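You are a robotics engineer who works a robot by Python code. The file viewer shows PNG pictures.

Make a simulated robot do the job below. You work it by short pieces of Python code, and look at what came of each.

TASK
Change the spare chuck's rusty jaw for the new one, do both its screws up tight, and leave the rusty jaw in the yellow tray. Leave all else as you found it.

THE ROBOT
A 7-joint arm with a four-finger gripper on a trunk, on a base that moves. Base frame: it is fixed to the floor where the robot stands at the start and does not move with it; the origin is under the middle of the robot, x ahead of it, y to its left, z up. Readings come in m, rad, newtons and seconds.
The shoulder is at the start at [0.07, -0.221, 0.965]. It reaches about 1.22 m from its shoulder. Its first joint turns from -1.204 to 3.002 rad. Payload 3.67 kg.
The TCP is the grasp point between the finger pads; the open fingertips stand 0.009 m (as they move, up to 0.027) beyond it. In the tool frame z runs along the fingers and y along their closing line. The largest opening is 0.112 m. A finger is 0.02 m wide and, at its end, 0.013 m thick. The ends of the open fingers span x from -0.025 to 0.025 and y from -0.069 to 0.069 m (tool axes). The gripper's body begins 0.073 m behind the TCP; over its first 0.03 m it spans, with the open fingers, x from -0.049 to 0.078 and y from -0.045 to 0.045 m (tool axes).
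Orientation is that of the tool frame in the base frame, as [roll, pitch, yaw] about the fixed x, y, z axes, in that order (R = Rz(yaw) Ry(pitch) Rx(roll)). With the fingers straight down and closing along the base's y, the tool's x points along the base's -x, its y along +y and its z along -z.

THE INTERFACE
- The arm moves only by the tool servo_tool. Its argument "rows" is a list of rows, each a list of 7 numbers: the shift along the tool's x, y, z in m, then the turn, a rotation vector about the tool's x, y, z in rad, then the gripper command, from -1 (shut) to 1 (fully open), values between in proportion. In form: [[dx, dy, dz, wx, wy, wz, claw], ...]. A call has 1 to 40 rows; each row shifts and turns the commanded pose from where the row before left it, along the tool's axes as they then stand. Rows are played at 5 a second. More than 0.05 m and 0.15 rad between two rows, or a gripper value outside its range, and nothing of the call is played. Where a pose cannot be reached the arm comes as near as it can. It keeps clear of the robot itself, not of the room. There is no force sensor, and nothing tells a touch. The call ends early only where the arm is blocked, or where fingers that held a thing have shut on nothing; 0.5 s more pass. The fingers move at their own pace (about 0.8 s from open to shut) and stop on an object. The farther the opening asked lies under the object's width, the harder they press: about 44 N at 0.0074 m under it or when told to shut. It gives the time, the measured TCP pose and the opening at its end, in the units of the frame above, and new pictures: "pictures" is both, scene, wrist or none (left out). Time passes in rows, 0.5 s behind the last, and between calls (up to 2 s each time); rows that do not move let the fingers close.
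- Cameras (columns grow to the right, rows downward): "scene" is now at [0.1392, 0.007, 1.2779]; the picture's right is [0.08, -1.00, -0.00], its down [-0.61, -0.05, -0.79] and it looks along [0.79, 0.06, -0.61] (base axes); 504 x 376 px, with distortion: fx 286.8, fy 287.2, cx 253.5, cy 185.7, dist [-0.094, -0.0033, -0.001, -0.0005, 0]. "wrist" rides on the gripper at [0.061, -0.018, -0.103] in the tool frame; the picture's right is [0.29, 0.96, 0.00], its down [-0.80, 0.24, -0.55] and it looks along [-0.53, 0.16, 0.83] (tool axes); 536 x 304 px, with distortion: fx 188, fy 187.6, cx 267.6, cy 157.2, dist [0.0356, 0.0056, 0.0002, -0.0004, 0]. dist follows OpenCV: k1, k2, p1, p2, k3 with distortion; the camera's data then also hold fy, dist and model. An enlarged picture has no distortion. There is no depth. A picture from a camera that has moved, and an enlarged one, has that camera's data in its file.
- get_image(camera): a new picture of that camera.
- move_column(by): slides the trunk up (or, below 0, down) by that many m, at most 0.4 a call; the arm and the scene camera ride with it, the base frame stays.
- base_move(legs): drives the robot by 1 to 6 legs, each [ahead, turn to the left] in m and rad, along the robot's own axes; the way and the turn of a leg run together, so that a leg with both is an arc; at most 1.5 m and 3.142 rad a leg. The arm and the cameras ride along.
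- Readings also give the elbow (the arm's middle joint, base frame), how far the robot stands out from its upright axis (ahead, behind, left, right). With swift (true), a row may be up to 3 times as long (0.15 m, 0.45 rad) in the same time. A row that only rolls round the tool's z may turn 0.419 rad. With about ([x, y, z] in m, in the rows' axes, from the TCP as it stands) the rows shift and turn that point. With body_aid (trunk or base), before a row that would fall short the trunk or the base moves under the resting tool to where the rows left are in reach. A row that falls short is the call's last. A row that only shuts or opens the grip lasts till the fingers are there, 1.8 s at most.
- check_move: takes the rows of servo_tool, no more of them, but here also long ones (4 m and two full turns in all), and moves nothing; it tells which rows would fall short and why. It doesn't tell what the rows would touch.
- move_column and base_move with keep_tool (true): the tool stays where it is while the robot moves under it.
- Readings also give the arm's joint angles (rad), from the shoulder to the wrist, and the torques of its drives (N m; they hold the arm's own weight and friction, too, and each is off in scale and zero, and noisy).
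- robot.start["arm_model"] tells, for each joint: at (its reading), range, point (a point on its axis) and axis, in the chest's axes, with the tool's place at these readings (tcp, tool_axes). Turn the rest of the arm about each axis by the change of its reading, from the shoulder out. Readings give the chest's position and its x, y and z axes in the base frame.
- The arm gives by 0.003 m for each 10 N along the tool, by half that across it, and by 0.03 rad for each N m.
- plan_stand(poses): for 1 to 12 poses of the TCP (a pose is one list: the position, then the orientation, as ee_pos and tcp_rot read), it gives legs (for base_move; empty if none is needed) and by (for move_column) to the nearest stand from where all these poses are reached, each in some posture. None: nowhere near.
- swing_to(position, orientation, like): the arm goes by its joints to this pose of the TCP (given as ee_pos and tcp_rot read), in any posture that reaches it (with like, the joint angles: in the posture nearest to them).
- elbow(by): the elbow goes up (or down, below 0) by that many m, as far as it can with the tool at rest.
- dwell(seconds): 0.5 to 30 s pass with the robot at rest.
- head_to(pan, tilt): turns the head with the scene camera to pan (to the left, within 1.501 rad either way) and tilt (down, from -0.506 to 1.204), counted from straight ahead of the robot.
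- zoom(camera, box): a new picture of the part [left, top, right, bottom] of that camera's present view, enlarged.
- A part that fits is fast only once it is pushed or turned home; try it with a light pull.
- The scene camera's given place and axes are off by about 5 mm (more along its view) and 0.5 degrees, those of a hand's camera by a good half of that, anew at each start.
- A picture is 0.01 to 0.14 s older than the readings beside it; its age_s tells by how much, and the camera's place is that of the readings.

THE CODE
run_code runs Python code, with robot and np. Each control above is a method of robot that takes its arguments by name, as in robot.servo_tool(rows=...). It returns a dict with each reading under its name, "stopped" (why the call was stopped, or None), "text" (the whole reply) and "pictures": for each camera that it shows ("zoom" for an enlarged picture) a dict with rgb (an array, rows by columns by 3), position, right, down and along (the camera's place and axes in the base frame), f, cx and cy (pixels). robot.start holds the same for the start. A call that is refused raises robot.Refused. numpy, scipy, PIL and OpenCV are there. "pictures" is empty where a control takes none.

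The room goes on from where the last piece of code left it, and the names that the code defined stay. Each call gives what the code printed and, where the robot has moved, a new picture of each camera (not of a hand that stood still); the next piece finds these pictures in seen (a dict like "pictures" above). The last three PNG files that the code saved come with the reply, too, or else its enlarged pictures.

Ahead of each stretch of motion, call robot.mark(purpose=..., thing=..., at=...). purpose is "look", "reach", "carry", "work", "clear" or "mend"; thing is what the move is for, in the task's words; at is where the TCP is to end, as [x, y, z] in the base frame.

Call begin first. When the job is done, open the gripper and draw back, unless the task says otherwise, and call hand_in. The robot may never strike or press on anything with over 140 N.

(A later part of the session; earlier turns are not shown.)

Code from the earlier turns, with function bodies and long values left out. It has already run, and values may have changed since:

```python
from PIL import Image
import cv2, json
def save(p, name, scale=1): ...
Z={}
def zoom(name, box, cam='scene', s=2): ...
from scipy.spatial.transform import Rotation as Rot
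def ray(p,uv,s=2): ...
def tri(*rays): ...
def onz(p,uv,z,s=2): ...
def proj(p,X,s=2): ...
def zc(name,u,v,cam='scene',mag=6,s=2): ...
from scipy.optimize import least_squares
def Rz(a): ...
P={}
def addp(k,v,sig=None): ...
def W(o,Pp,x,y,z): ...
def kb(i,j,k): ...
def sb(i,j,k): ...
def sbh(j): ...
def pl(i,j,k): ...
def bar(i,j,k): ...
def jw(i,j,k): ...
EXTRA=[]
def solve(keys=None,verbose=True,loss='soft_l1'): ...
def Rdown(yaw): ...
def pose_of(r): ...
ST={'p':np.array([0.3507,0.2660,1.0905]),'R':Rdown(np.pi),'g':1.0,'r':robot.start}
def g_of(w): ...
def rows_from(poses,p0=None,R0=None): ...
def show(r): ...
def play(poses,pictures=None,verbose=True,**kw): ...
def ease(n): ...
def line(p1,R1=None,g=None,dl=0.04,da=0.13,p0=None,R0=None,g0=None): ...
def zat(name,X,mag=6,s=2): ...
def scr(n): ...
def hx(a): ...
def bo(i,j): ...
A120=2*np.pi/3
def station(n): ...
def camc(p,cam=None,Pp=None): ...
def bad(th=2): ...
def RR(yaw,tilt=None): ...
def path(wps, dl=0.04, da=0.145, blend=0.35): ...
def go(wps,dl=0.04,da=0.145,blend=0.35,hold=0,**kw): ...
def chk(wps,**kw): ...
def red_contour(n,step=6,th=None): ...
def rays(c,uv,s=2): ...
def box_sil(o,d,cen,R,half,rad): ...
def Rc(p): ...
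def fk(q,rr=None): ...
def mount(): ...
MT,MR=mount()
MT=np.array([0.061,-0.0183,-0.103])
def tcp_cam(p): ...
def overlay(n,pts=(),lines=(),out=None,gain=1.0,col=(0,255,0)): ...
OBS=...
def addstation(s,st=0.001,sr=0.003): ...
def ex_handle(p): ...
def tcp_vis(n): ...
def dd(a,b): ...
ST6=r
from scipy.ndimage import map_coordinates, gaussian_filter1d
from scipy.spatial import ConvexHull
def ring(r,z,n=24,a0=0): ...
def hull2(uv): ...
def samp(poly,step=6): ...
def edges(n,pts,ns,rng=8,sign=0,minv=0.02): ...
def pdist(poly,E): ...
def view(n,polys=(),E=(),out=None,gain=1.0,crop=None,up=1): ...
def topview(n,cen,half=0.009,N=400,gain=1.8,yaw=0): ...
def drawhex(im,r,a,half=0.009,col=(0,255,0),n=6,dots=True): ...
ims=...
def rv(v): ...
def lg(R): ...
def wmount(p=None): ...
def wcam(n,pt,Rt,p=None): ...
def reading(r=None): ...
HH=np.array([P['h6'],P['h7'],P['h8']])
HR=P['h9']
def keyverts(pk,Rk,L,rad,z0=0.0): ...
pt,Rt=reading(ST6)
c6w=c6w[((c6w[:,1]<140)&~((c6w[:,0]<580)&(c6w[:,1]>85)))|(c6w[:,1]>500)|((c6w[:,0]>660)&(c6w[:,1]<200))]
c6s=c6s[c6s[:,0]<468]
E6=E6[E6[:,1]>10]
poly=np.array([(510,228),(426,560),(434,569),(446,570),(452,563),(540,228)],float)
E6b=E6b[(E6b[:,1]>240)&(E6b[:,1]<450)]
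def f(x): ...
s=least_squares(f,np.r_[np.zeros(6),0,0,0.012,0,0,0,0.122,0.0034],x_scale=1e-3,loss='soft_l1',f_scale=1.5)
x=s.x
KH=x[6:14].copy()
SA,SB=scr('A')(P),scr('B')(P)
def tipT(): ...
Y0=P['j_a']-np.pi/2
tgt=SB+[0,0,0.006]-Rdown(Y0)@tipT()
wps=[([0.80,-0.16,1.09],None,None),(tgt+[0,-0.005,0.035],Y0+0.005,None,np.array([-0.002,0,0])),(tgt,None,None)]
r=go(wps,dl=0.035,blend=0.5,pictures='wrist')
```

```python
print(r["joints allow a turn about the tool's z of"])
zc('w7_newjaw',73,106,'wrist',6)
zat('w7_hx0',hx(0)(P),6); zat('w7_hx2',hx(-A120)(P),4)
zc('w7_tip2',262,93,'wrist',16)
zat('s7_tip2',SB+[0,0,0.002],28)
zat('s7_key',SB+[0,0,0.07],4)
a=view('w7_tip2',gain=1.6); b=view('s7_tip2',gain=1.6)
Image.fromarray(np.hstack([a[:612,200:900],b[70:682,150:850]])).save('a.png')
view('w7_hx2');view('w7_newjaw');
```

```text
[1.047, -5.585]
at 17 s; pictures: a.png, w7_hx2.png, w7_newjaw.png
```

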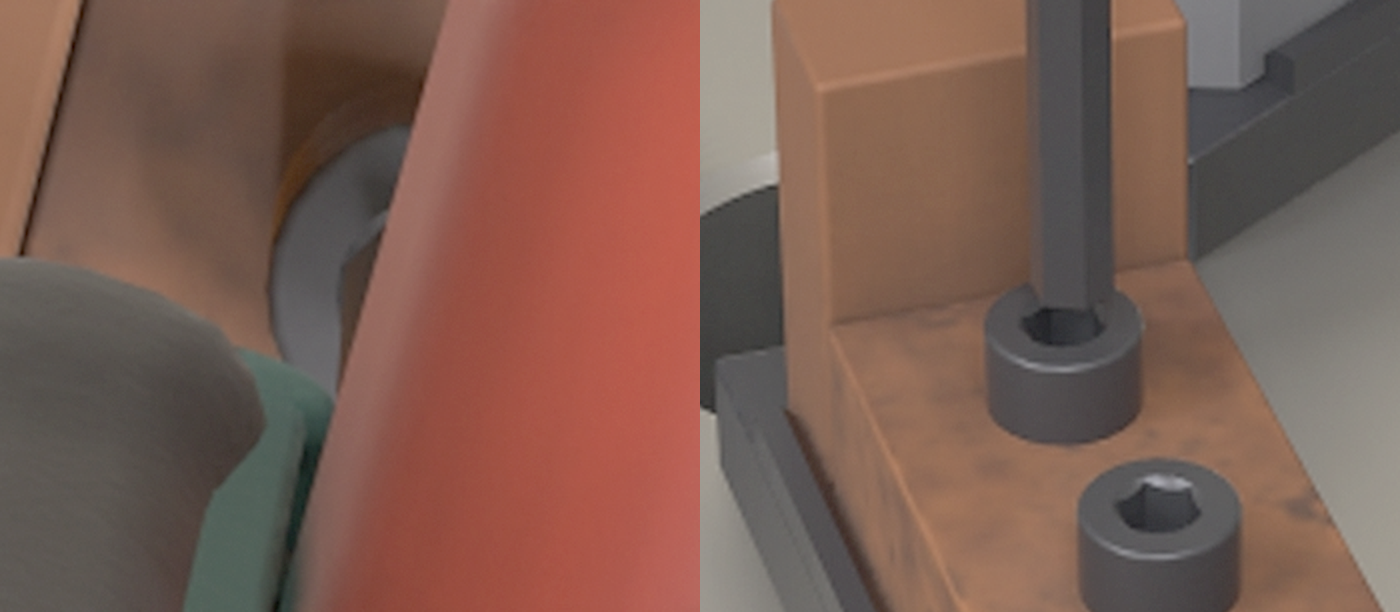

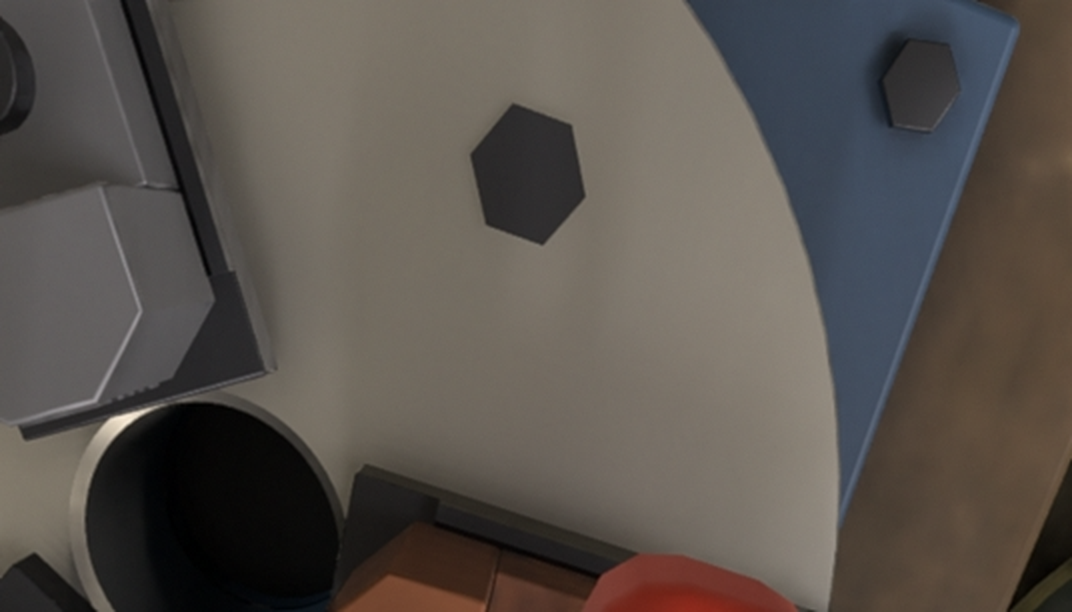

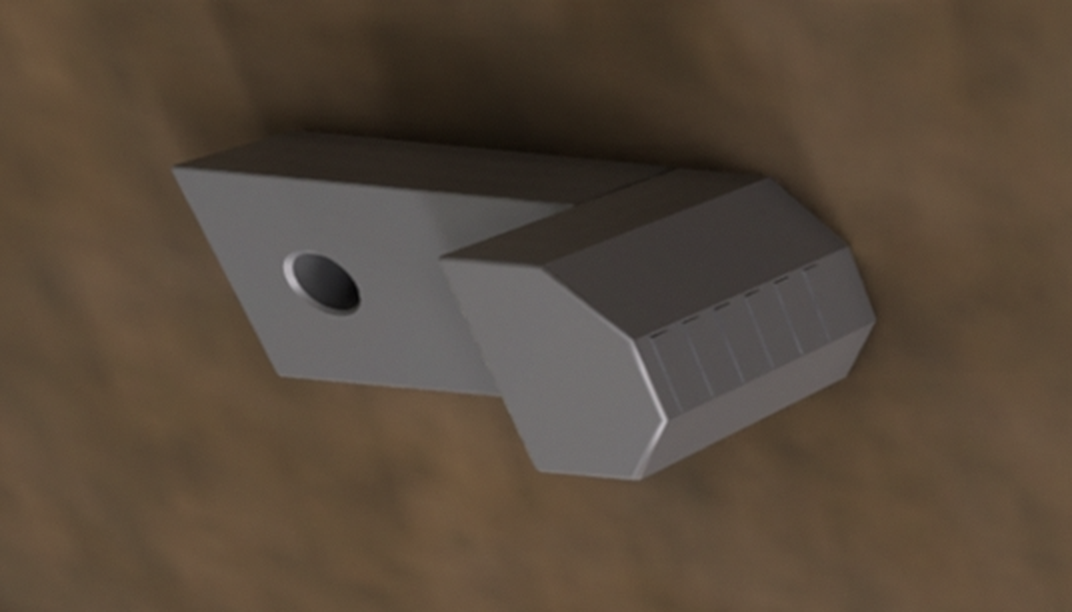

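```python
def hexobs(n,a,half=0.016,N=200):
    X=hx(a)(P); im=topview(n,X,half,N,1.0).astype(float).mean(2); im=cv2.GaussianBlur(im,(0,0),1)
    yy,xx=np.mgrid[:N,:N]; rr=np.hypot(xx-N/2+.5,yy-N/2+.5)*2*half/N
    lo=np.median(im[rr<0.003]); hi=np.median(im[(rr>0.011)&(rr<0.014)])
    if abs(hi-lo)<12: return None
    m=(((im-lo)/(hi-lo))<0.5).astype(np.uint8); k,lab=cv2.connectedComponents(m); m=lab==lab[N//2,N//2]
    area=m.sum()*(2*half/N)**2*1e6
    if not 150<area<190: return None
    cx=(xx[m].mean()+.5)/N*2*half-half; cy=half-(yy[m].mean()+.5)/N*2*half
    if np.hypot(xx[m]-xx[m].mean(),yy[m]-yy[m].mean()).max()*2*half/N>0.0089: return None
    return proj(camc(n),X+[cx,cy,0])
OBS=[o for o in OBS if not (o[0] in('w1_jaw','rusty') and o[1] in [(349.5,490),(891,196.5),(801.5,350),(98.5,488)])]
addstation('w7')
for n,a in [('w1_jaw',-A120),('w1_jaw',A120),('rusty',-A120),('rusty',A120),('w7_hx0',0),('w7_hx2',-A120)]:
    u=hexobs(n,a); print(n,u)
    if u is not None: OBS.append((n,tuple(u),hx(a),0.5))
OBS+=[('w7_hx2',(923,84),bo(-1,-1)),('w7_tip',(464,182),jw(1,-1,1),2),('w7_tip',(894,280),jw(0,-1,0),2)]
def oscr(k,n): return lambda p: Rz(k*A120)@(scr(n)(p)-[p['pl_x'],p['pl_y'],0])+[p['pl_x'],p['pl_y'],0]
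OBS+=[('w7_key',(203,321),oscr(-1,'A')),('w7_key',(244,271),oscr(-1,'B'))]
def headpoly(c,X,h=0.008): return hull2(proj(c,np.r_[ring(0.0062,0,36),ring(0.0065,-0.0004,36),ring(0.0065,-h+0.0004,36),ring(0.0062,-h,36)]+X))
EB=np.array([(472,300),(473,262),(482,228),(500,196),(530,163),(565,139),(477,345)],float)
def ex_B(p): return pdist(headpoly(camc('w7_tip2',Pp=p),scr('B')(p)),EB[[0,1,6]])/3
EXTRA[:]=[ex_handle,ex_B,lambda p:[(p['j_a']-p['pl_a'])/0.001]]
S=solve(); bad(); SA,SB=scr('A')(P),scr('B')(P); print(SA,SB)
print(dd(tcp_vis('w7_key'),(ST['p'],ST['R'])))
# the key's tip from both views
def f(x):
    Rk=ST['R']@rv(KH[3:6]); V=ring(KH[7],0,6,np.pi/2)@Rk.T+x
    us=proj(camc('s7_tip2'),V); o=us[np.argsort(-us[:,1])[:2]]; o=o[np.argsort(o[:,0])]
    return np.r_[proj(camc('w7_tip2'),x+Rk@[0,-KH[7],0])-[541,264],o[0]-[496,377],o[1]-[535,379],us[:,0].min()-481,us[:,0].max()-563.5]
s=least_squares(f,SB+[0,0,.004],x_scale=1e-3); print((s.x-SB)*1000,s.fun)
pv,Rv=tcp_vis('w7_key'); print(Rv.T@(s.x-pv)*1000,tipT()*1000); TIP7=s.x.copy()
```

```text
w1_jaw None
w1_jaw None
rusty None
rusty None
w7_hx0 None
w7_hx2 None
rms 0.5347903580281135
scene_t0 -3.34±1.30; scene_r0 9.95±1.46; scene_t1 1.14±2.17; scene_r1 -0.05±1.81; scene_t2 3.83±1.94; scene_r2 -7.16±1.38; wrist_t0 2.74±0.68; wrist_r0 1.76±1.49; wrist_t1 1.93±1.49; wrist_r1 -0.42±1.59; wrist_t2 1.22±2.21; wrist_r2 1.72±2.02; zt 800.66±2.65; kb_x 851.35±0.83; kb_y -212.33±0.84; kb_a 408.36±3.12; kb_s 24.66±0.08; kb_h 48.78±0.23; sb_x 814.55±0.67; sb_y -76.12±0.64; sb_a 405.12±2.40; sb_l 44.62±0.11; sb_w 19.75±0.07; sb_h 21.11±0.18; sb_d 21.86±0.10; pl_x 677.00±0.57; pl_y 92.94±0.48; pl_a 405.79±2.27; pl_s 114.86±0.31; pl_h 9.99±0.49; j_x 582.83±0.53; j_y 52.37±0.50; j_a 406.37±2.28; j_z 915.76±2.59; j_w 15.66±0.05; j_l 55.63±0.17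; j_t 24.42±0.16; bar_x 534.83±0.84; bar_y 340.29±0.78; bar_a 405.59±2.58; bar_l 109.90±0.36; bar_w 28.76±0.13; bar_h 18.22±0.55; sA_u 13.43±0.16; sB_u 39.30±0.18; sA_v 0.10±0.09; sB_v 0.12±0.09; s_h 8.46±0.17; hx_r 65.00±500.00; hx_z 870.00±500.00; bo_s 99.86±0.24; bo_z 816.08±2.64; w_t0 0.07±0.48; w_r0 1.36±1.61; w_t1 0.01±0.48; w_r1 0.53±1.39; w_t2 -0.10±0.48; w_r2 0.25±1.29; w1_t0 -0.17±0.74; w1_r0 -1.42±1.73; w1_t1 0.63±0.74; w1_r1 1.10±1.54; w1_t2 -0.04±0.60; w1_r2 0.82±1.42; w2_t0 0.11±0.77; w2_r0 -0.43±1.79; w2_t1 0.27±0.68; w2_r1 -0.34±1.84; w2_t2 -0.51±0.60; w2_r2 0.52±1.53; w3_t0 0.39±0.67; w3_r0 -0.81±1.85; w3_t1 0.64±0.70; w3_r1 -1.13±1.69; w3_t2 0.13±0.62; w3_r2 -0.39±1.88; w4_t0 -0.75±0.68; w4_r0 1.79±2.07; w4_t1 -0.68±0.71; w4_r1 0.02±1.95; w4_t2 0.75±0.64; w4_r2 1.67±2.26; h0 850.99±0.80; h1 -212.27±0.82; h2 926.85±2.60; h3 -1164.09±2.91; h4 -5.81±24.59; h5 -0.25±4.46; h6 41.97±0.26; h7 8.43±0.15; h8 10.54±0.23; h9 5.35±0.55; w7_t0 0.62±0.80; w7_r0 -1.05±2.16; w7_t1 -0.52±0.75; w7_r1 -1.09±2.37; w7_t2 0.21±0.72; w7_r2 -2.31±1.98
w_key (470, 218) [ 2.7821 -0.5477]
w_plate (214, 187) [-2.8148  0.3774]
s0_screws (803, 591) [-0.5895  2.1195]
s0_screws (232, 270) [-2.4023 -0.3587]
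w7_tip (894, 280) [3.4507 0.1567]
[0.5951 0.0578 0.9242] [0.6189 0.068  0.9242]
[ 0.3  0.  -1.6  0.1 -0.6 -2.2]
[ 0.613  -0.6004  3.4349] [ 3.3723 -3.7189 -4.7888 -2.8829 -2.0447  0.3643 -2.1901 -1.517 ]
[ -0.0203  -0.3967 132.9679] [ -0.0789  -0.671  132.2246]
at 17 s; pictures: none, as the robot has not moved
```

```python
P['hx_r']=0.075;P['hx_z']=0.8852
def hexobs(n,a,half=0.016,N=200,v=False):
    X=hx(a)(P); im=topview(n,X,half,N,1.0).astype(float).mean(2); im=cv2.GaussianBlur(im,(0,0),1)
    yy,xx=np.mgrid[:N,:N]; rr=np.hypot(xx-N/2+.5,yy-N/2+.5)*2*half/N
    lo=np.median(im[rr<0.003]); hi=np.median(im[(rr>0.011)&(rr<0.014)])
    if abs(hi-lo)<12: return None
    m=(((im-lo)/(hi-lo))<0.5).astype(np.uint8); k,lab=cv2.connectedComponents(m); m=lab==lab[N//2,N//2]
    area=m.sum()*(2*half/N)**2*1e6; rmax=np.hypot(xx[m]-xx[m].mean(),yy[m]-yy[m].mean()).max()*2*half/N
    if v: print(area,rmax)
    if not (195<area<235 and rmax<0.0098): return None
    cx=(xx[m].mean()+.5)/N*2*half-half; cy=half-(yy[m].mean()+.5)/N*2*half
    return proj(camc(n),X+[cx,cy,0])
for n,a in [('w1_jaw',-A120),('w1_jaw',A120),('rusty',-A120),('rusty',A120),('w7_hx0',0),('w7_hx2',-A120)]:
    u=hexobs(n,a,v=True); print(n,u)
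    if u is not None: OBS.append((n,tuple(u),hx(a),0.5))
OBS=[o for o in OBS if not (o[0]=='w7_tip' and o[1]==(894,280))]
S=solve(); bad(); SA,SB=scr('A')(P),scr('B')(P); print(SA,SB)
pv,Rv=tcp_vis('w7_key'); print(dd((pv,Rv),(ST['p'],ST['R'])),(pv+Rv@tipT()-SB)*1000)
V=keyverts(pv+Rv@KH[:3],Rv@rv(KH[3:6]),KH[6],KH[7])
a=view('w7_tip2',[hull2(proj(camc('w7_tip2'),V)),headpoly(camc('w7_tip2'),SB)],gain=1.6); b=view('s7_tip2',[hull2(proj(camc('s7_tip2'),V)),headpoly(camc('s7_tip2'),SB),headpoly(camc('s7_tip2'),SA)],gain=1.6)
Image.fromarray(np.hstack([a[:612,200:900],b[130:742,150:850]])).save('a.png')
import os
for n in ['w7_tip2','s7_tip2']: os.remove(n+'.png')
```

```text
219.69920000000002 0.009108684222778485
w1_jaw [349.2484 490.7353]
218.36800000000002 0.009057995772253137
w1_jaw [890.6075 197.5161]
242.30400000000003 0.009726791347956835
rusty None
238.02880000000005 0.009734888000876626
rusty None
220.41600000000003 0.009152444883480444
w7_hx0 [519.5171 311.2705]
212.42880000000002 0.008932546879218704
w7_hx2 [527.4337 175.2157]
rms 0.5567010203604782
scene_t0 -3.10±1.27; scene_r0 10.60±1.45; scene_t1 1.42±2.17; scene_r1 -0.19±1.77; scene_t2 3.73±1.94; scene_r2 -7.37±1.37; wrist_t0 2.46±0.66; wrist_r0 1.86±1.48; wrist_t1 1.93±1.49; wrist_r1 0.15±1.53; wrist_t2 1.02±2.21; wrist_r2 2.06±2.01; zt 800.98±2.65; kb_x 851.44±0.84; kb_y -212.43±0.84; kb_a 408.78±3.10; kb_s 24.67±0.08; kb_h 48.76±0.23; sb_x 814.57±0.67; sb_y -76.22±0.63; sb_a 405.56±2.39; sb_l 44.62±0.11; sb_w 19.75±0.07; sb_h 21.10±0.18; sb_d 21.86±0.10; pl_x 676.91±0.56; pl_y 92.67±0.46; pl_a 405.87±2.21; pl_s 114.87±0.32; pl_h 9.96±0.49; j_x 582.83±0.54; j_y 52.20±0.49; j_a 406.51±2.26; j_z 915.87±2.59; j_w 15.68±0.05; j_l 55.72±0.17; j_t 24.42±0.16; bar_x 534.66±0.83; bar_y 340.01±0.76; bar_a 406.22±2.56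; bar_l 109.91±0.36; bar_w 28.75±0.13; bar_h 18.26±0.55; sA_u 13.55±0.16; sB_u 39.41±0.18; sA_v 0.09±0.09; sB_v 0.09±0.09; s_h 8.37±0.17; hx_r 74.81±0.20; hx_z 885.22±2.61; bo_s 99.86±0.24; bo_z 816.42±2.63; w_t0 0.03±0.48; w_r0 1.22±1.60; w_t1 -0.01±0.48; w_r1 0.12±1.35; w_t2 -0.18±0.48; w_r2 -0.47±1.27; w1_t0 -0.03±0.73; w1_r0 -1.47±1.69; w1_t1 0.83±0.74; w1_r1 0.61±1.49; w1_t2 -0.13±0.61; w1_r2 0.13±1.37; w2_t0 0.23±0.78; w2_r0 -1.05±1.79; w2_t1 0.33±0.69; w2_r1 0.09±1.81; w2_t2 -0.64±0.61; w2_r2 0.19±1.52; w3_t0 0.53±0.67; w3_r0 -1.16±1.85; w3_t1 0.67±0.70; w3_r1 -1.07±1.68; w3_t2 -0.03±0.62; w3_r2 -0.76±1.88; w4_t0 -0.60±0.67; w4_r0 1.45±2.05; w4_t1 -0.66±0.71; w4_r1 0.10±1.94; w4_t2 0.60±0.63; w4_r2 1.41±2.24; h0 851.11±0.80; h1 -212.35±0.82; h2 927.12±2.60; h3 -1163.64±2.89; h4 -6.66±24.56; h5 -0.42±4.45; h6 41.99±0.26; h7 8.44±0.15; h8 10.54±0.23; h9 5.36±0.55; w7_t0 0.19±0.72; w7_r0 0.58±2.02; w7_t1 -0.72±0.73; w7_r1 0.06±1.82; w7_t2 1.14±0.68; w7_r2 1.25±1.57
w_key (470, 218) [ 2.7891 -0.4942]
w_plate (214, 187) [-2.8409  0.2878]
s0_screws (803, 591) [-0.289   2.2042]
s0_screws (232, 270) [-2.7423 -0.5749]
w1_block (664, 159) [-2.0712 -0.366 ]
w7_hx2 (923, 84) [-2.0329  0.3929]
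w7_tip (464, 182) [0.5211 3.1076]
w7_key (203, 321) [-1.3557  2.4512]
[0.5952 0.0576 0.9242] [0.619  0.0679 0.9242]
[ 0.4  0.3 -2.6 -3.   0.5 -4.5] [ 0.6776 -0.3998  3.1665]
at 17 s; pictures: a.png
```

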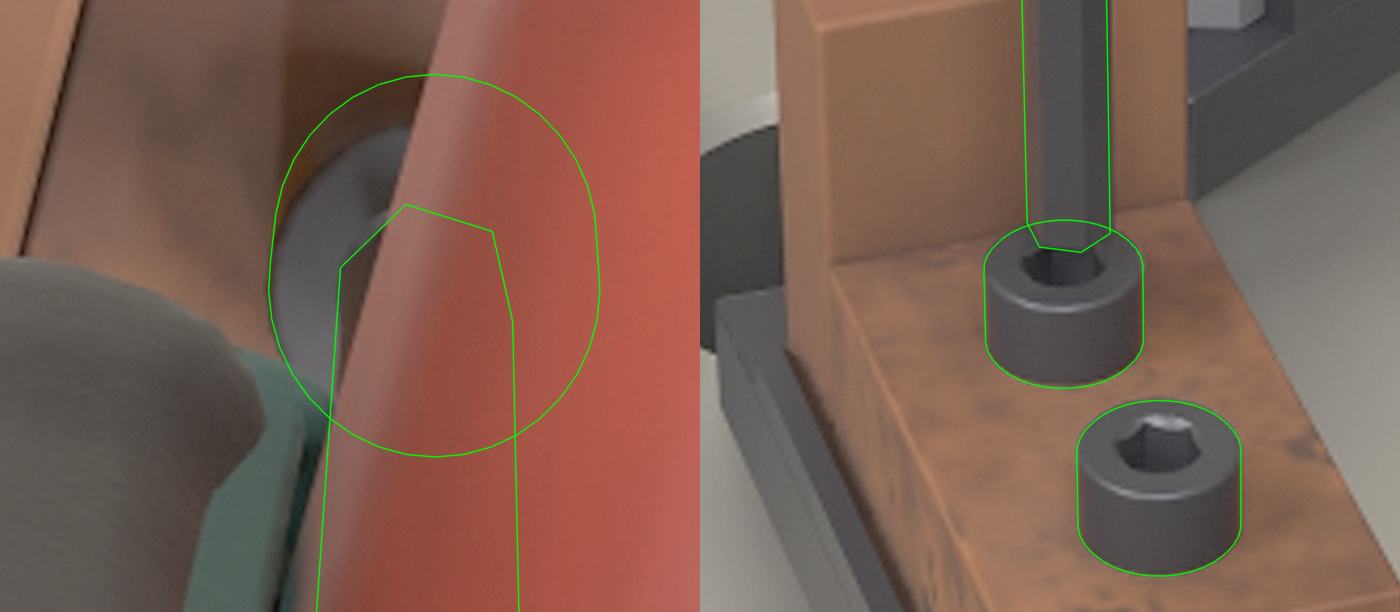

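```python
OBS+=[('rusty',(801.5,348.5),hx(-A120)),('rusty',(98.5,486.5),hx(A120))]
CNT=[10]
def zq(name,X,mag,pose=None):
    cam='wrist' if name.startswith('w') else 'scene'
    p=robot.get_image(camera=cam)['pictures'][cam]
    c=camc(p,cam); 
    if (np.array(X)-c['position'])@c['along']<0.02: return None
    u,v=proj(c,np.array(X,float),1); Wd,H=(504,376) if cam=='scene' else (536,304)
    if not(-5<u<Wd+5 and -5<v<H+5): return None
    w=Wd/mag/2;h=H/mag/2; u=min(max(u,w),Wd-w); v=min(max(v,h),H-h)
    Z[name]=robot.zoom(camera=cam,box=[int(round(a)) for a in (u-w,v-h,u+w,v+h)])['pictures']['zoom']; return Z[name]
def wrist_obs(k):
    ob=[]
    for i,a in enumerate((0,A120,-A120)):
        n=f'w{k}_hx{i}'
        if zq(n,hx(a)(P),5) is None: continue
        u=hexobs(n,a)
        if u is not None: ob.append((n,u,hx(a)(P)))
    return ob
def keyloc(ref,img=True,refit=False):
    CNT[0]+=1;k=CNT[0]; pt,Rt=reading(); ob=wrist_obs(k)
    tip0=pt+Rt@tipT(); n1=f's{k}_tip'; n2=f's{k}_key'; zq(n1,tip0+[0,0,0.004],12); zq(n2,tip0+[0,0,0.09],6)
    pk=pt+Rt@KH[:3];Rk=Rt@rv(KH[3:6]); Es={}
    for n,z0,z1,rng in((n1,KH[6]-0.045,KH[6]-0.012,25),(n2,0.035,0.075,12)):
        c=camc(n); pts,ns=samp(hull2(proj(c,keyverts(pk,Rk,z1,KH[7],z0))),12); m=np.abs(ns[:,0])>0.98
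        Es[n]=edges(n,pts[m],ns[m],rng,sign=1,minv=0.05)
    cs=red_contour(n2,8); o,d=rays(camc(n2),cs); hl=ConvexHull(cs).vertices; d=d[hl]; d=d[np.abs(box_sil(o,d,pk,Rk,HH,HR))<0.0025]
    C={n:camc(n) for n in Es}
    def f(x):
        p=pt+x[:3];R=rv(x[3:6])@Rt; pk=p+R@(KH[:3]+x[6:9]); Rk=R@rv(KH[3:6]+x[9:12]); V=keyverts(pk,Rk,KH[6],KH[7])
        return np.concatenate([x[:3]/0.0006,x[3:6]/0.0012,x[6:9]/0.0001,x[9:12]/0.0015,box_sil(o,d,pk,Rk,HH,HR)/0.0006]+[(proj(wcam(n,p,R),X)-u)/1.5 for n,u,X in ob]+[pdist(hull2(proj(C[n],V)),E)/3 for n,E in Es.items() if len(E)])
    s=least_squares(f,np.zeros(12),x_scale=1e-3,loss='soft_l1'); s=least_squares(f,s.x,x_scale=1e-3,loss='cauchy'); x=s.x
    p=pt+x[:3];R=rv(x[3:6])@Rt; pk=p+R@(KH[:3]+x[6:9]); Rk=R@rv(KH[3:6]+x[9:12]); tip=pk+Rk[:,2]*KH[6]
    print(f'#{k} hex {len(ob)} tip-ref',np.round((tip-ref)*1000,2),'axis',np.round(Rk[:2,2]*1000,1),'tcp-cmd',dd((p,R),(ST['p'],ST['R'])),'inhand',np.round(x[6:]*1000,1))
    if img: view(n1,[hull2(proj(C[n1],keyverts(pk,Rk,KH[6],KH[7])))],out='tip' if img is True else img,gain=1.6)
    return dict(tip=tip,p=p,R=R,Rk=Rk,k=k)
robot.mark(purpose='work',thing='inner screw of the rusty jaw',at=list(map(float,SB+[0,0,0.127])))
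r=go([(ST['p']+[-0.0007,0.0008,-0.0018],None,None)],pictures='wrist')
K=keyloc(SB)
```

```text
stopped: None | t 18.0 pos [0.6191 0.0673 1.0591] rot [ 3.141 -0.003 -1.162] gap 0.018
  q [2.478 0.312 1.089 1.754 2.402 1.367 2.293] tau [ 32.44   5.84  14.32 -14.06  -0.28  -0.02  -0.37] elbow [ 0.3937 -0.3492  1.3537] chest [ 0.0006 -0.0009  0.965 ]
  err mm [ 1.0878 -0.9538 -1.285 ] mrad [-0.987  -0.6591 -4.1868]
#11 hex 2 tip-ref [-0.13 -0.26  1.78] axis [ 4.3 -1.3] tcp-cmd [ 0.2 -0.4 -2.1 -1.3 -0.4 -3.8] inhand [ 0.   0.   0.  -0.2  1.  -0. ]
at 18 s; pictures: scene, wrist, tip.png
```

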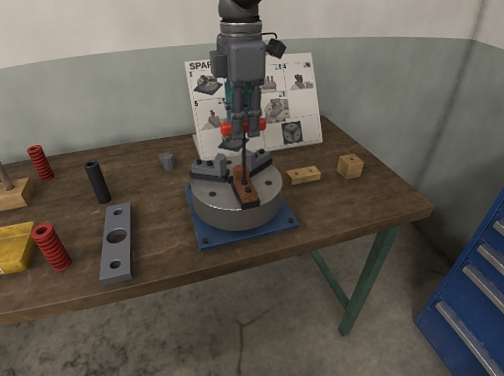

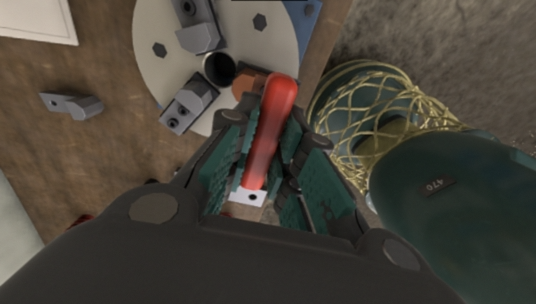

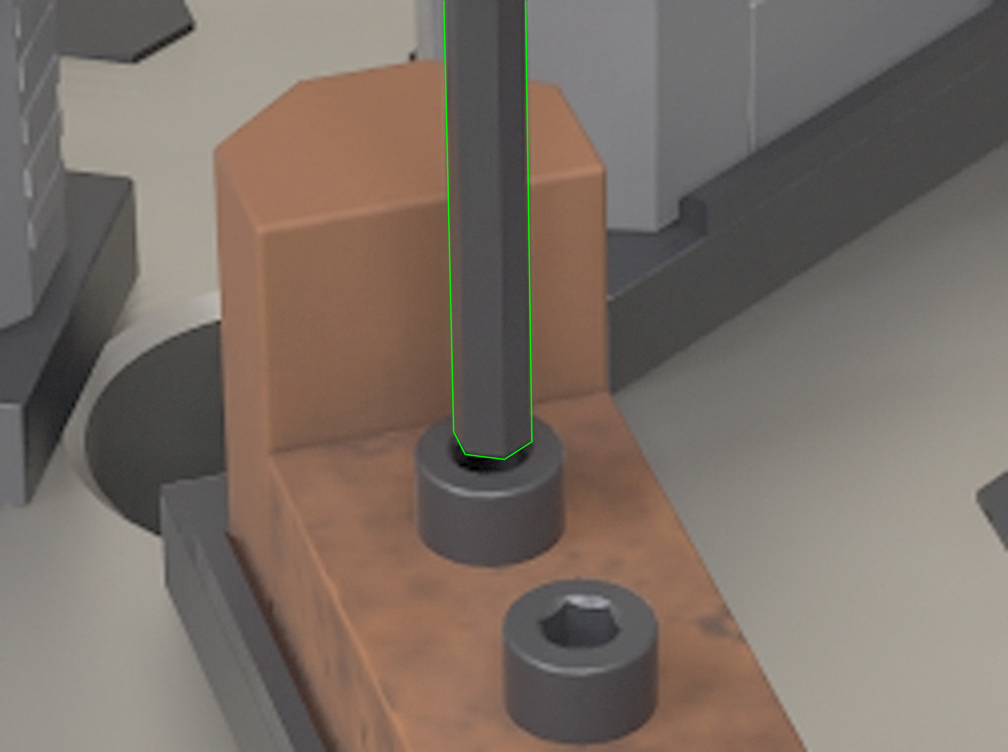

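```python
r=go([(ST['p']+[0.0001,0.0003,-0.0065],None,None)],dl=0.002,pictures='wrist')
K=keyloc(SB)
```

```text
stopped: None | t 19.3 pos [0.6184 0.0693 1.0535] rot [ 3.141 -0.003 -1.162] gap 0.018
  q [2.466 0.316 1.098 1.759 2.389 1.365 2.304] tau [ 32.09   4.71  13.84 -13.17  -0.42   0.03  -0.31] elbow [ 0.3985 -0.3538  1.3512] chest [ 0.0005 -0.0008  0.9643]
  err mm [ 0.2878  0.7462 -0.385 ] mrad [-0.987  -0.6591 -4.1868]
#12 hex 2 tip-ref [ 0.04  0.17 -3.49] axis [ 4.2 -0.9] tcp-cmd [ 0.3 -0.4 -0.9 -0.9 -0.3 -4.2] inhand [ 0.   0.   0.  -0.2  1.  -0. ]
at 19 s; pictures: scene, wrist, tip.png
```

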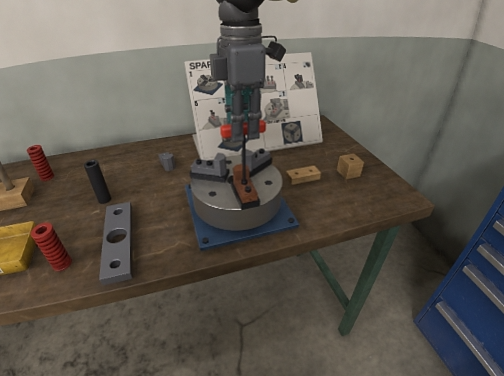

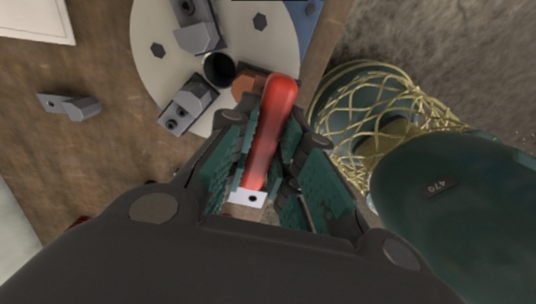

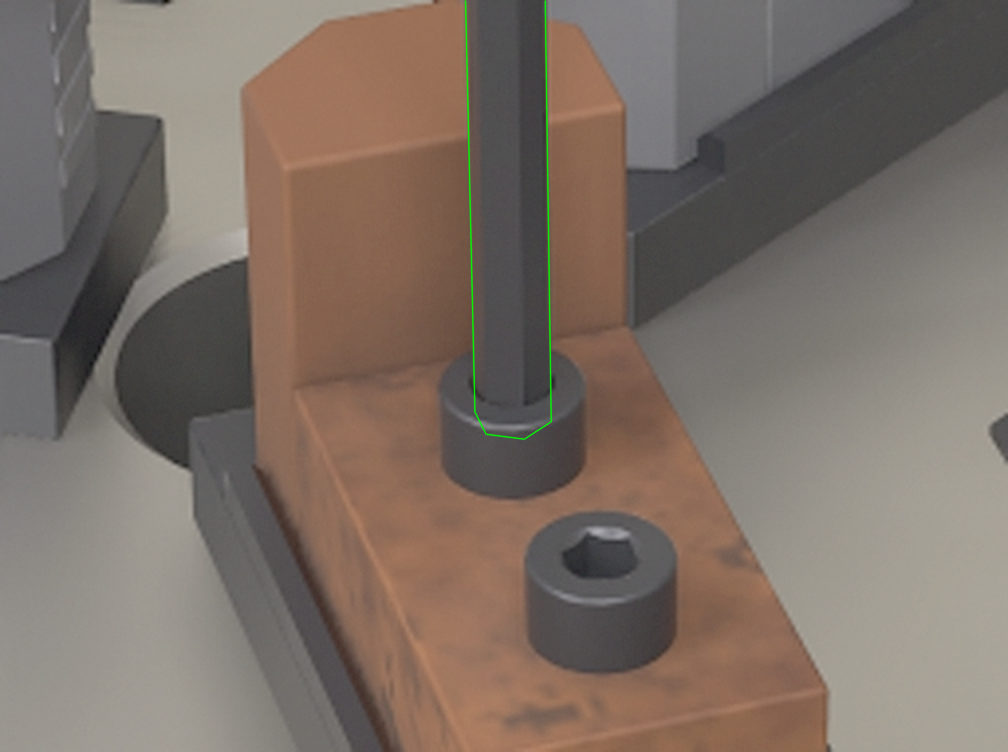

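```python
KH[4]+=0.001
def turn_poses(dyaw,dz=0,da=0.3,p0=None,y0=None,dxy=(0,0),off=None):
    p0=ST['p'] if p0 is None else p0; y0=ST['yaw'] if y0 is None else y0
    T=tipT() if off is None else off; piv=p0+RR(y0,ST['tilt'])@T; n=max(1,int(np.ceil(abs(dyaw)/da)))
    while np.diff(np.r_[0,ease(n)]).max()*abs(dyaw)>da*1.001: n+=1
    out=[]
    for t in ease(n):
        R=RR(y0+dyaw*t,ST['tilt']); out.append((piv+np.r_[dxy,dz]*t-R@T,R,ST['g']))
    return out
def rows_from(poses,p0=None,R0=None):
    p=ST['p'] if p0 is None else p0; R=ST['R'] if R0 is None else R0; rows=[]
    for (q,S,g) in poses:
        rows.append([*map(float,np.round(R.T@(q-p),8)),*map(float,np.round(Rot.from_matrix(R.T@S).as_rotvec(),8)),float(g)]); p,R=q,S
    return rows
def turn(dyaw,dz=0,da=0.3,pre=None,**kw):
    L=[]; p0=ST['p']
    if pre is not None: p0=p0+pre; L=[(p0,ST['R'],ST['g'])]
    r=play(L+turn_poses(dyaw,dz,da,p0=p0),pictures='wrist',**kw); ST['yaw']+=dyaw; return r
r=turn(np.pi/3,0,0.12,pre=np.array([0,0,-0.0013]))
K=keyloc(SB)
```

```text
stopped: None | t 21.9 pos [0.6202 0.0667 1.0536] rot [ 3.141  0.002 -0.114] gap 0.018
  q [2.313 0.377 1.29  1.761 2.248 1.485 1.368] tau [ 32.34   3.48  15.03 -10.38  -0.39  -0.03  -0.33] elbow [ 0.4419 -0.3809  1.2933] chest [ 0.0005 -0.001   0.9643]
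  err mm [ 1.5721 -1.4229  1.0141] mrad [ 1.6352  2.0504 -3.3856]
#13 hex 2 tip-ref [-0.05 -0.03 -4.07] axis [-1.7  1.5] tcp-cmd [ 0.5 -0.5 -0.2  0.2  1.9 -4.1] inhand [-0.   0.   0.  -1.4  0.2  0.2]
at 22 s; pictures: scene, wrist, tip.png
```

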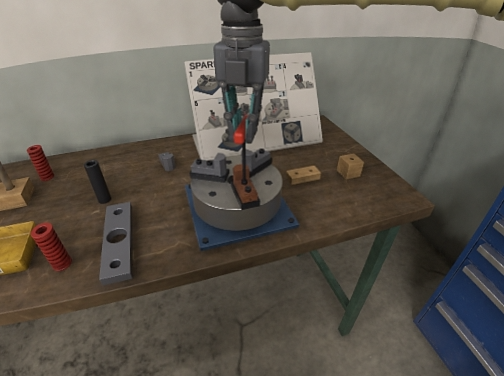

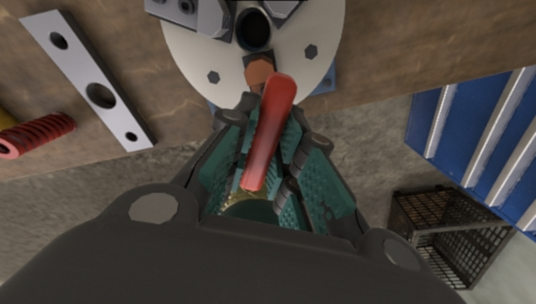

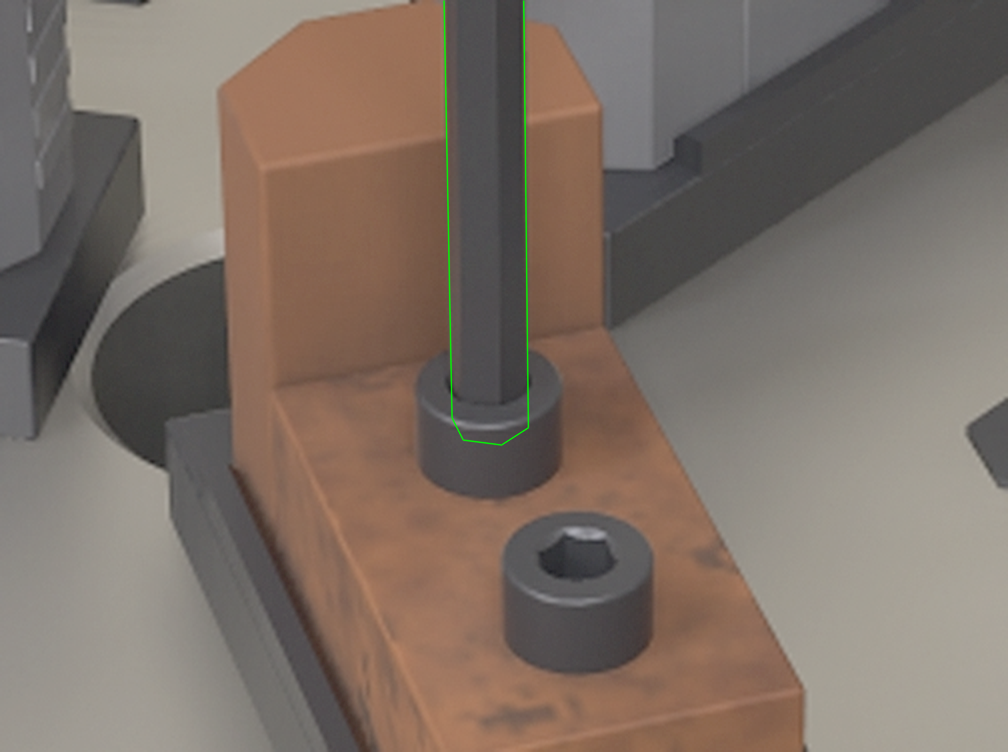

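```python
def headz(n,X,z0=0,rng=14,out=None):
    c=camc(n); z=z0
    for it in range(2):
        pts,ns=samp(headpoly(c,X+[0,0,z]),8); m=(ns[:,1]>0.25)|(np.abs(ns[:,0])>0.97)
        E=edges(n,pts[m],ns[m],rng if it==0 else 6,sign=1)
        s=least_squares(lambda x:pdist(headpoly(c,X+[0,x[1],x[0]]),E),[z,0],x_scale=1e-3,loss='soft_l1'); z=s.x[0]
    if out: view(n,[headpoly(c,X+[0,s.x[1],z])],E,out=out,gain=1.6)
    return np.round(s.x*1000,2)
for n in ['s11_tip','s12_tip','s13_tip']: print(n,headz(n,SB),headz(n,SA))
r=turn(4*np.pi/3,0.0008,0.3)
print(r["joints allow a turn about the tool's z of"])
K=keyloc(SB); n=f"s{K['k']}_tip"; print(headz(n,SB,0.001),headz(n,SA))
```

```text
s11_tip [0.1  0.03] [-0.09 -0.02]
s12_tip [-0.08  0.17] [-0.25  0.16]
s13_tip [-0.03  0.01] [-0.29 -0.01]
stopped: None | t 25.6 pos [0.6193 0.0688 1.0536] rot [-3.137  0.    -2.207] gap 0.018
  q [ 1.991  0.398  1.686  1.763  2.007  1.761 -2.649] tau [36.89  2.24 18.45 -6.85  0.07  0.19 -0.31] elbow [ 0.5201 -0.3912  1.1687] chest [ 0.0006 -0.0009  0.9648]
  err mm [ 1.0724 -0.4158  0.2163] mrad [-0.725  -3.6988 -1.9854]
[6.283, -0.349]
#14 hex 1 tip-ref [ 0.47  0.13 -3.35] axis [ 8.  -5.3] tcp-cmd [ 0.2 -0.4 -0.3 -1.2 -4.2 -2. ] inhand [ 0.   0.   0.  -0.3 -0.3 -0.2]
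[0.44 0.04] [-0.19  0.05]
at 26 s; pictures: scene, wrist, tip.png
```

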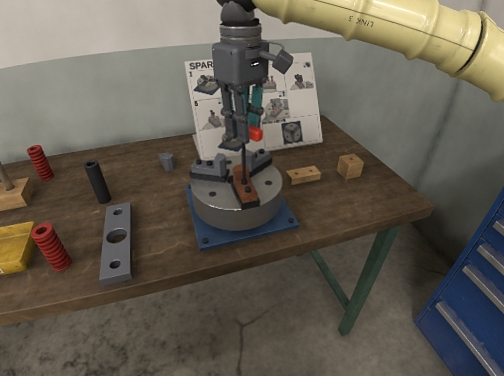

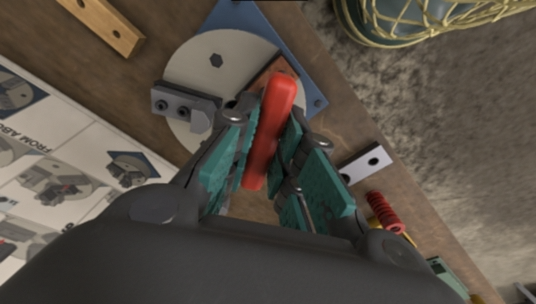

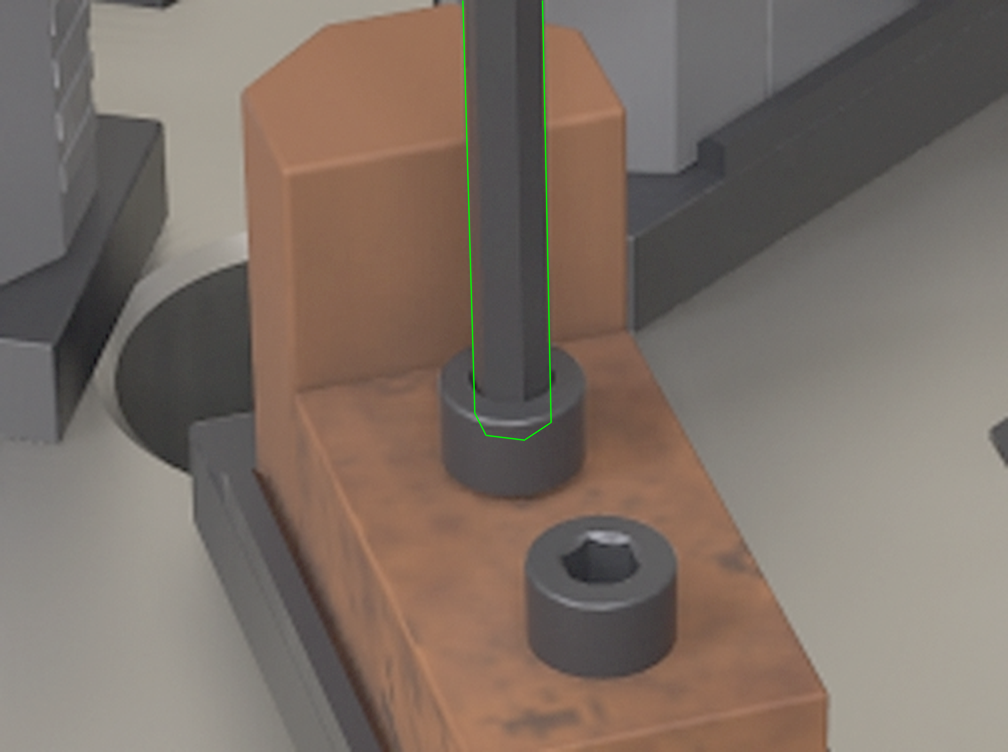

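```python
def rimz(n,X,lo=-0.002,hi=0.012):
    c=camc(n); im=Z[n]['rgb'].astype(float)[...,2]; a0=np.arctan2(c['position'][1]-X[1],c['position'][0]-X[0])
    a=a0+np.linspace(-0.7,0.5,40); zs=np.arange(lo-0.001,hi+0.001,0.00005); v=[]
    for z in zs:
        u=proj(c,np.stack([0.00635*np.cos(a),0.00635*np.sin(a),0*a+z],1)+X,1); v.append(map_coordinates(im,[u[:,1],u[:,0]],order=1).mean())
    v=gaussian_filter1d(np.array(v),2); w=v[20:-20]-np.maximum(v[4:-36],v[36:-4]); return zs[20:-20][w.argmax()]
def heads(n): return round(rimz(n,SA)*1000,2),round(rimz(n,SB)*1000,2)
for n in ['s0_screws','s11_tip','s12_tip','s13_tip','s14_tip']: print(n,heads(n))
def rewind(dyaw,lift=0.008,drop=0.0015,dxy=(0,0)):
    p1=ST['p']+[0,0,lift*0.5]; p2=ST['p']+[0,0,lift]
    L=[(p1,ST['R'],ST['g']),(p2,ST['R'],ST['g']),(p2,ST['R'],ST['g'])]+turn_poses(dyaw,-drop,0.4,p0=p2,dxy=dxy)
    r=play(L,pictures='wrist'); ST['yaw']+=dyaw; return r
r=rewind(-5*np.pi/3-0.05)
K=keyloc(SB); print(heads(f"s{K['k']}_tip"))
```

```text
s0_screws (np.float64(-0.15), np.float64(0.0))
s11_tip (np.float64(0.05), np.float64(0.15))
s12_tip (np.float64(-0.15), np.float64(0.0))
s13_tip (np.float64(-0.2), np.float64(0.15))
s14_tip (np.float64(-0.1), np.float64(1.05))
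stopped: None | t 29.8 pos [0.6187 0.0694 1.0597] rot [ 3.139 -0.004 -1.21 ] gap 0.018
  q [2.651 0.199 0.864 1.754 2.615 1.241 2.162] tau [ 28.2    8.18   9.87 -15.86  -0.28   0.    -0.39] elbow [ 0.3323 -0.2978  1.4064] chest [ 0.0004 -0.0006  0.9648]
  err mm [ 0.5985  0.8144 -0.1849] mrad [-2.6588  1.0064 -2.1928]
#15 hex 2 tip-ref [-0.34  0.08  2.81] axis [ 4.4 -2.7] tcp-cmd [-0.1 -0.2 -0.6 -2.  -0.1 -2.5] inhand [ 0.   0.   0.  -0.1  0.6 -0.1]
(np.float64(0.15), np.float64(1.3))
at 30 s; pictures: scene, wrist, tip.png
```

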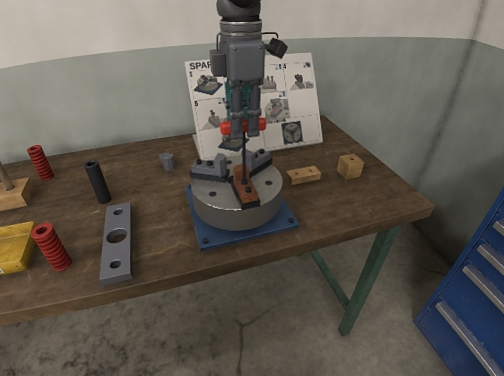

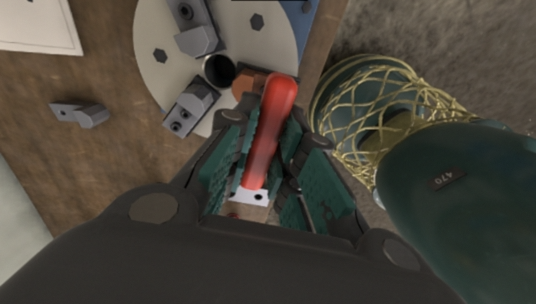

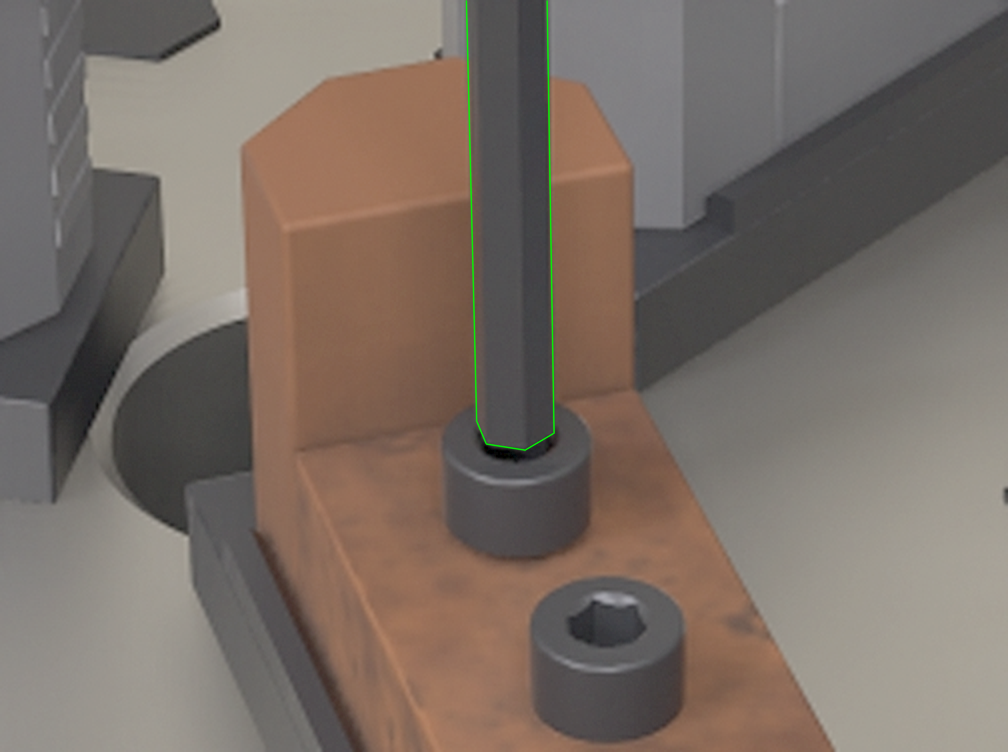

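```python
def insert(ref,K,h,depth=0.0046):
    e=K['tip']-ref-[0,0,h]
    r=go([(ST['p']-[e[0]*0.8,e[1]*0.8,e[2]+depth],None,None)],dl=0.0025,pictures='wrist',verbose=False)
    K=keyloc(ref); d=-(K['tip'][2]-ref[2]-h); print('depth',round(d*1000,2),'tau',r['joint torques']); return K,d
K,d=insert(SB,K,0.00105)
if d>0.0025:
    r=turn(5*np.pi/3+0.05,0.0008,0.35)
    K=keyloc(SB); print(heads(f"s{K['k']}_tip"))
```

```text
#16 hex 2 tip-ref [ 0.37  0.13 -3.24] axis [ 5.2 -1.8] tcp-cmd [ 0.2 -0.2 -0.3 -0.3 -0.6 -0.8] inhand [ 0.   0.   0.  -0.2  1.4 -0. ]
depth 4.29 tau [30.29, 6.65, 12.04, -14.4, -0.15, 0.23, -0.38]
stopped: None | t 34.8 pos [0.6196 0.0688 1.0549] rot [-3.138 -0.005 -2.2  ] gap 0.018
  q [ 1.97   0.391  1.712  1.756  1.997  1.785 -2.648] tau [37.82  1.98 18.02 -6.04  0.23 -0.3  -0.35] elbow [ 0.5208 -0.3881  1.161 ] chest [ 0.0007 -0.0011  0.9649]
  err mm [ 1.103  -0.3509  0.5715] mrad [-4.1567  0.0583  5.0198]
#17 hex 1 tip-ref [ 0.36 -0.03 -2.05] axis [ 4. -9.] tcp-cmd [ 0.3 -0.   0.1 -4.5 -0.1  4.5] inhand [ 0.  -0.   0.   0.  -0.  -0.2]
(np.float64(0.1), np.float64(2.25))
at 35 s; pictures: scene, wrist, tip.png
```

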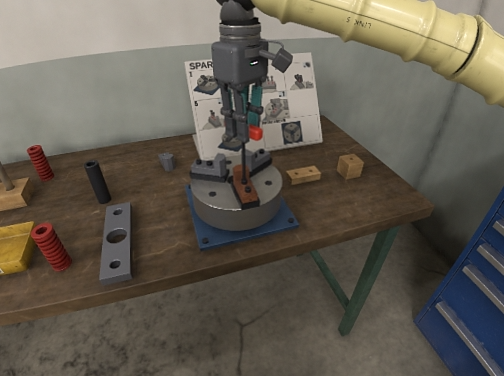

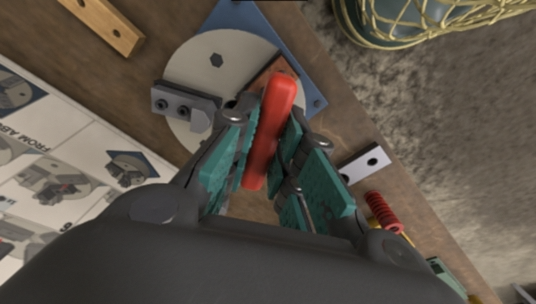

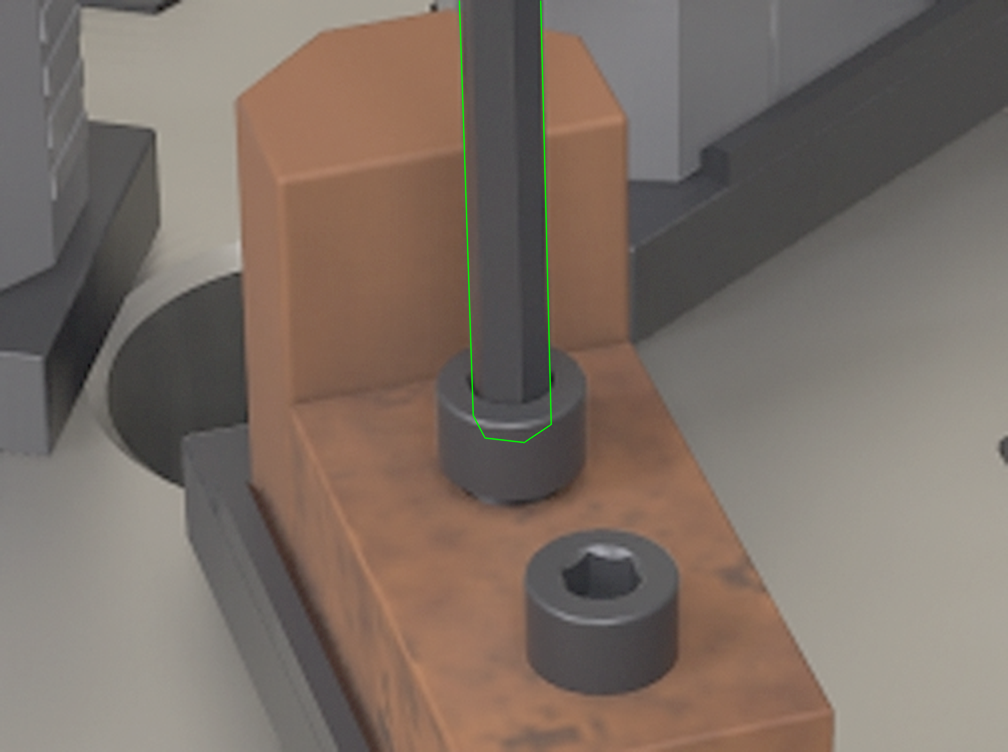

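```python
def hB(K): a,b=heads(f"s{K['k']}_tip"); return (b-a-0.1)/1000
def stroke(ref,hf,dz=0.0009):
    r=rewind(-5*np.pi/3-0.05)
    K=keyloc(ref,img='hover'); h=hf(K); print('head',h)
    K,d=insert(ref,K,h)
    if d<0.0025: return K,None,None
    r=turn(5*np.pi/3+0.05,dz,0.35)
    K=keyloc(ref); h2=hf(K); print('head',h2); return K,h,h2
K,h1,h2=stroke(SB,hB)
```

```text
stopped: None | t 38.9 pos [0.6179 0.0686 1.0615] rot [ 3.14  -0.003 -1.203] gap 0.018
  q [2.613 0.23  0.918 1.751 2.564 1.271 2.201] tau [ 29.24   7.87  10.98 -15.43  -0.28  -0.11  -0.41] elbow [ 0.3489 -0.3124  1.3972] chest [ 0.001  -0.0001  0.9644]
  err mm [-0.4708  0.0793  0.6702] mrad [-1.371   0.4204  4.8106]
#18 hex 2 tip-ref [-0.33  0.57  4.96] axis [ 3.4 -1.2] tcp-cmd [-0.3  0.1  0.6 -0.9  0.8  3.7] inhand [ 0.   0.   0.  -0.   0.2 -0.1]
head 0.0021000000000000003
#19 hex 2 tip-ref [ 0.4  -0.05 -2.14] axis [ 3.7 -1.3] tcp-cmd [ 0.2 -0.   1.  -0.2  0.7  3.9] inhand [ 0.   0.   0.  -0.1  1.1 -0. ]
depth 4.24 tau [28.06, 5.3, 11.14, -13.44, -0.24, -0.05, -0.38]
stopped: None | t 43.8 pos [0.6188 0.0688 1.0567] rot [-3.139  0.004 -2.209] gap 0.018
  q [ 2.004  0.401  1.674  1.759  2.018  1.749 -2.656] tau [36.56  2.93 17.68 -7.8  -0.43  0.09 -0.29] elbow [ 0.5153 -0.3911  1.1764] chest [-0.0002 -0.0003  0.9665]
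  err mm [0.0369 0.1072 2.4305] mrad [ 3.677  -4.466  -3.9898]
#20 hex 1 tip-ref [ 0.35  0.04 -1.19] axis [ 6.9 -0.2] tcp-cmd [-0.3 -0.6  1.   3.8 -3.  -2.9] inhand [ 0.  -0.   0.  -0.3 -0.4 -0.3]
head 0.0030999999999999995
at 44 s; pictures: scene, wrist, hover.png, tip.png
```

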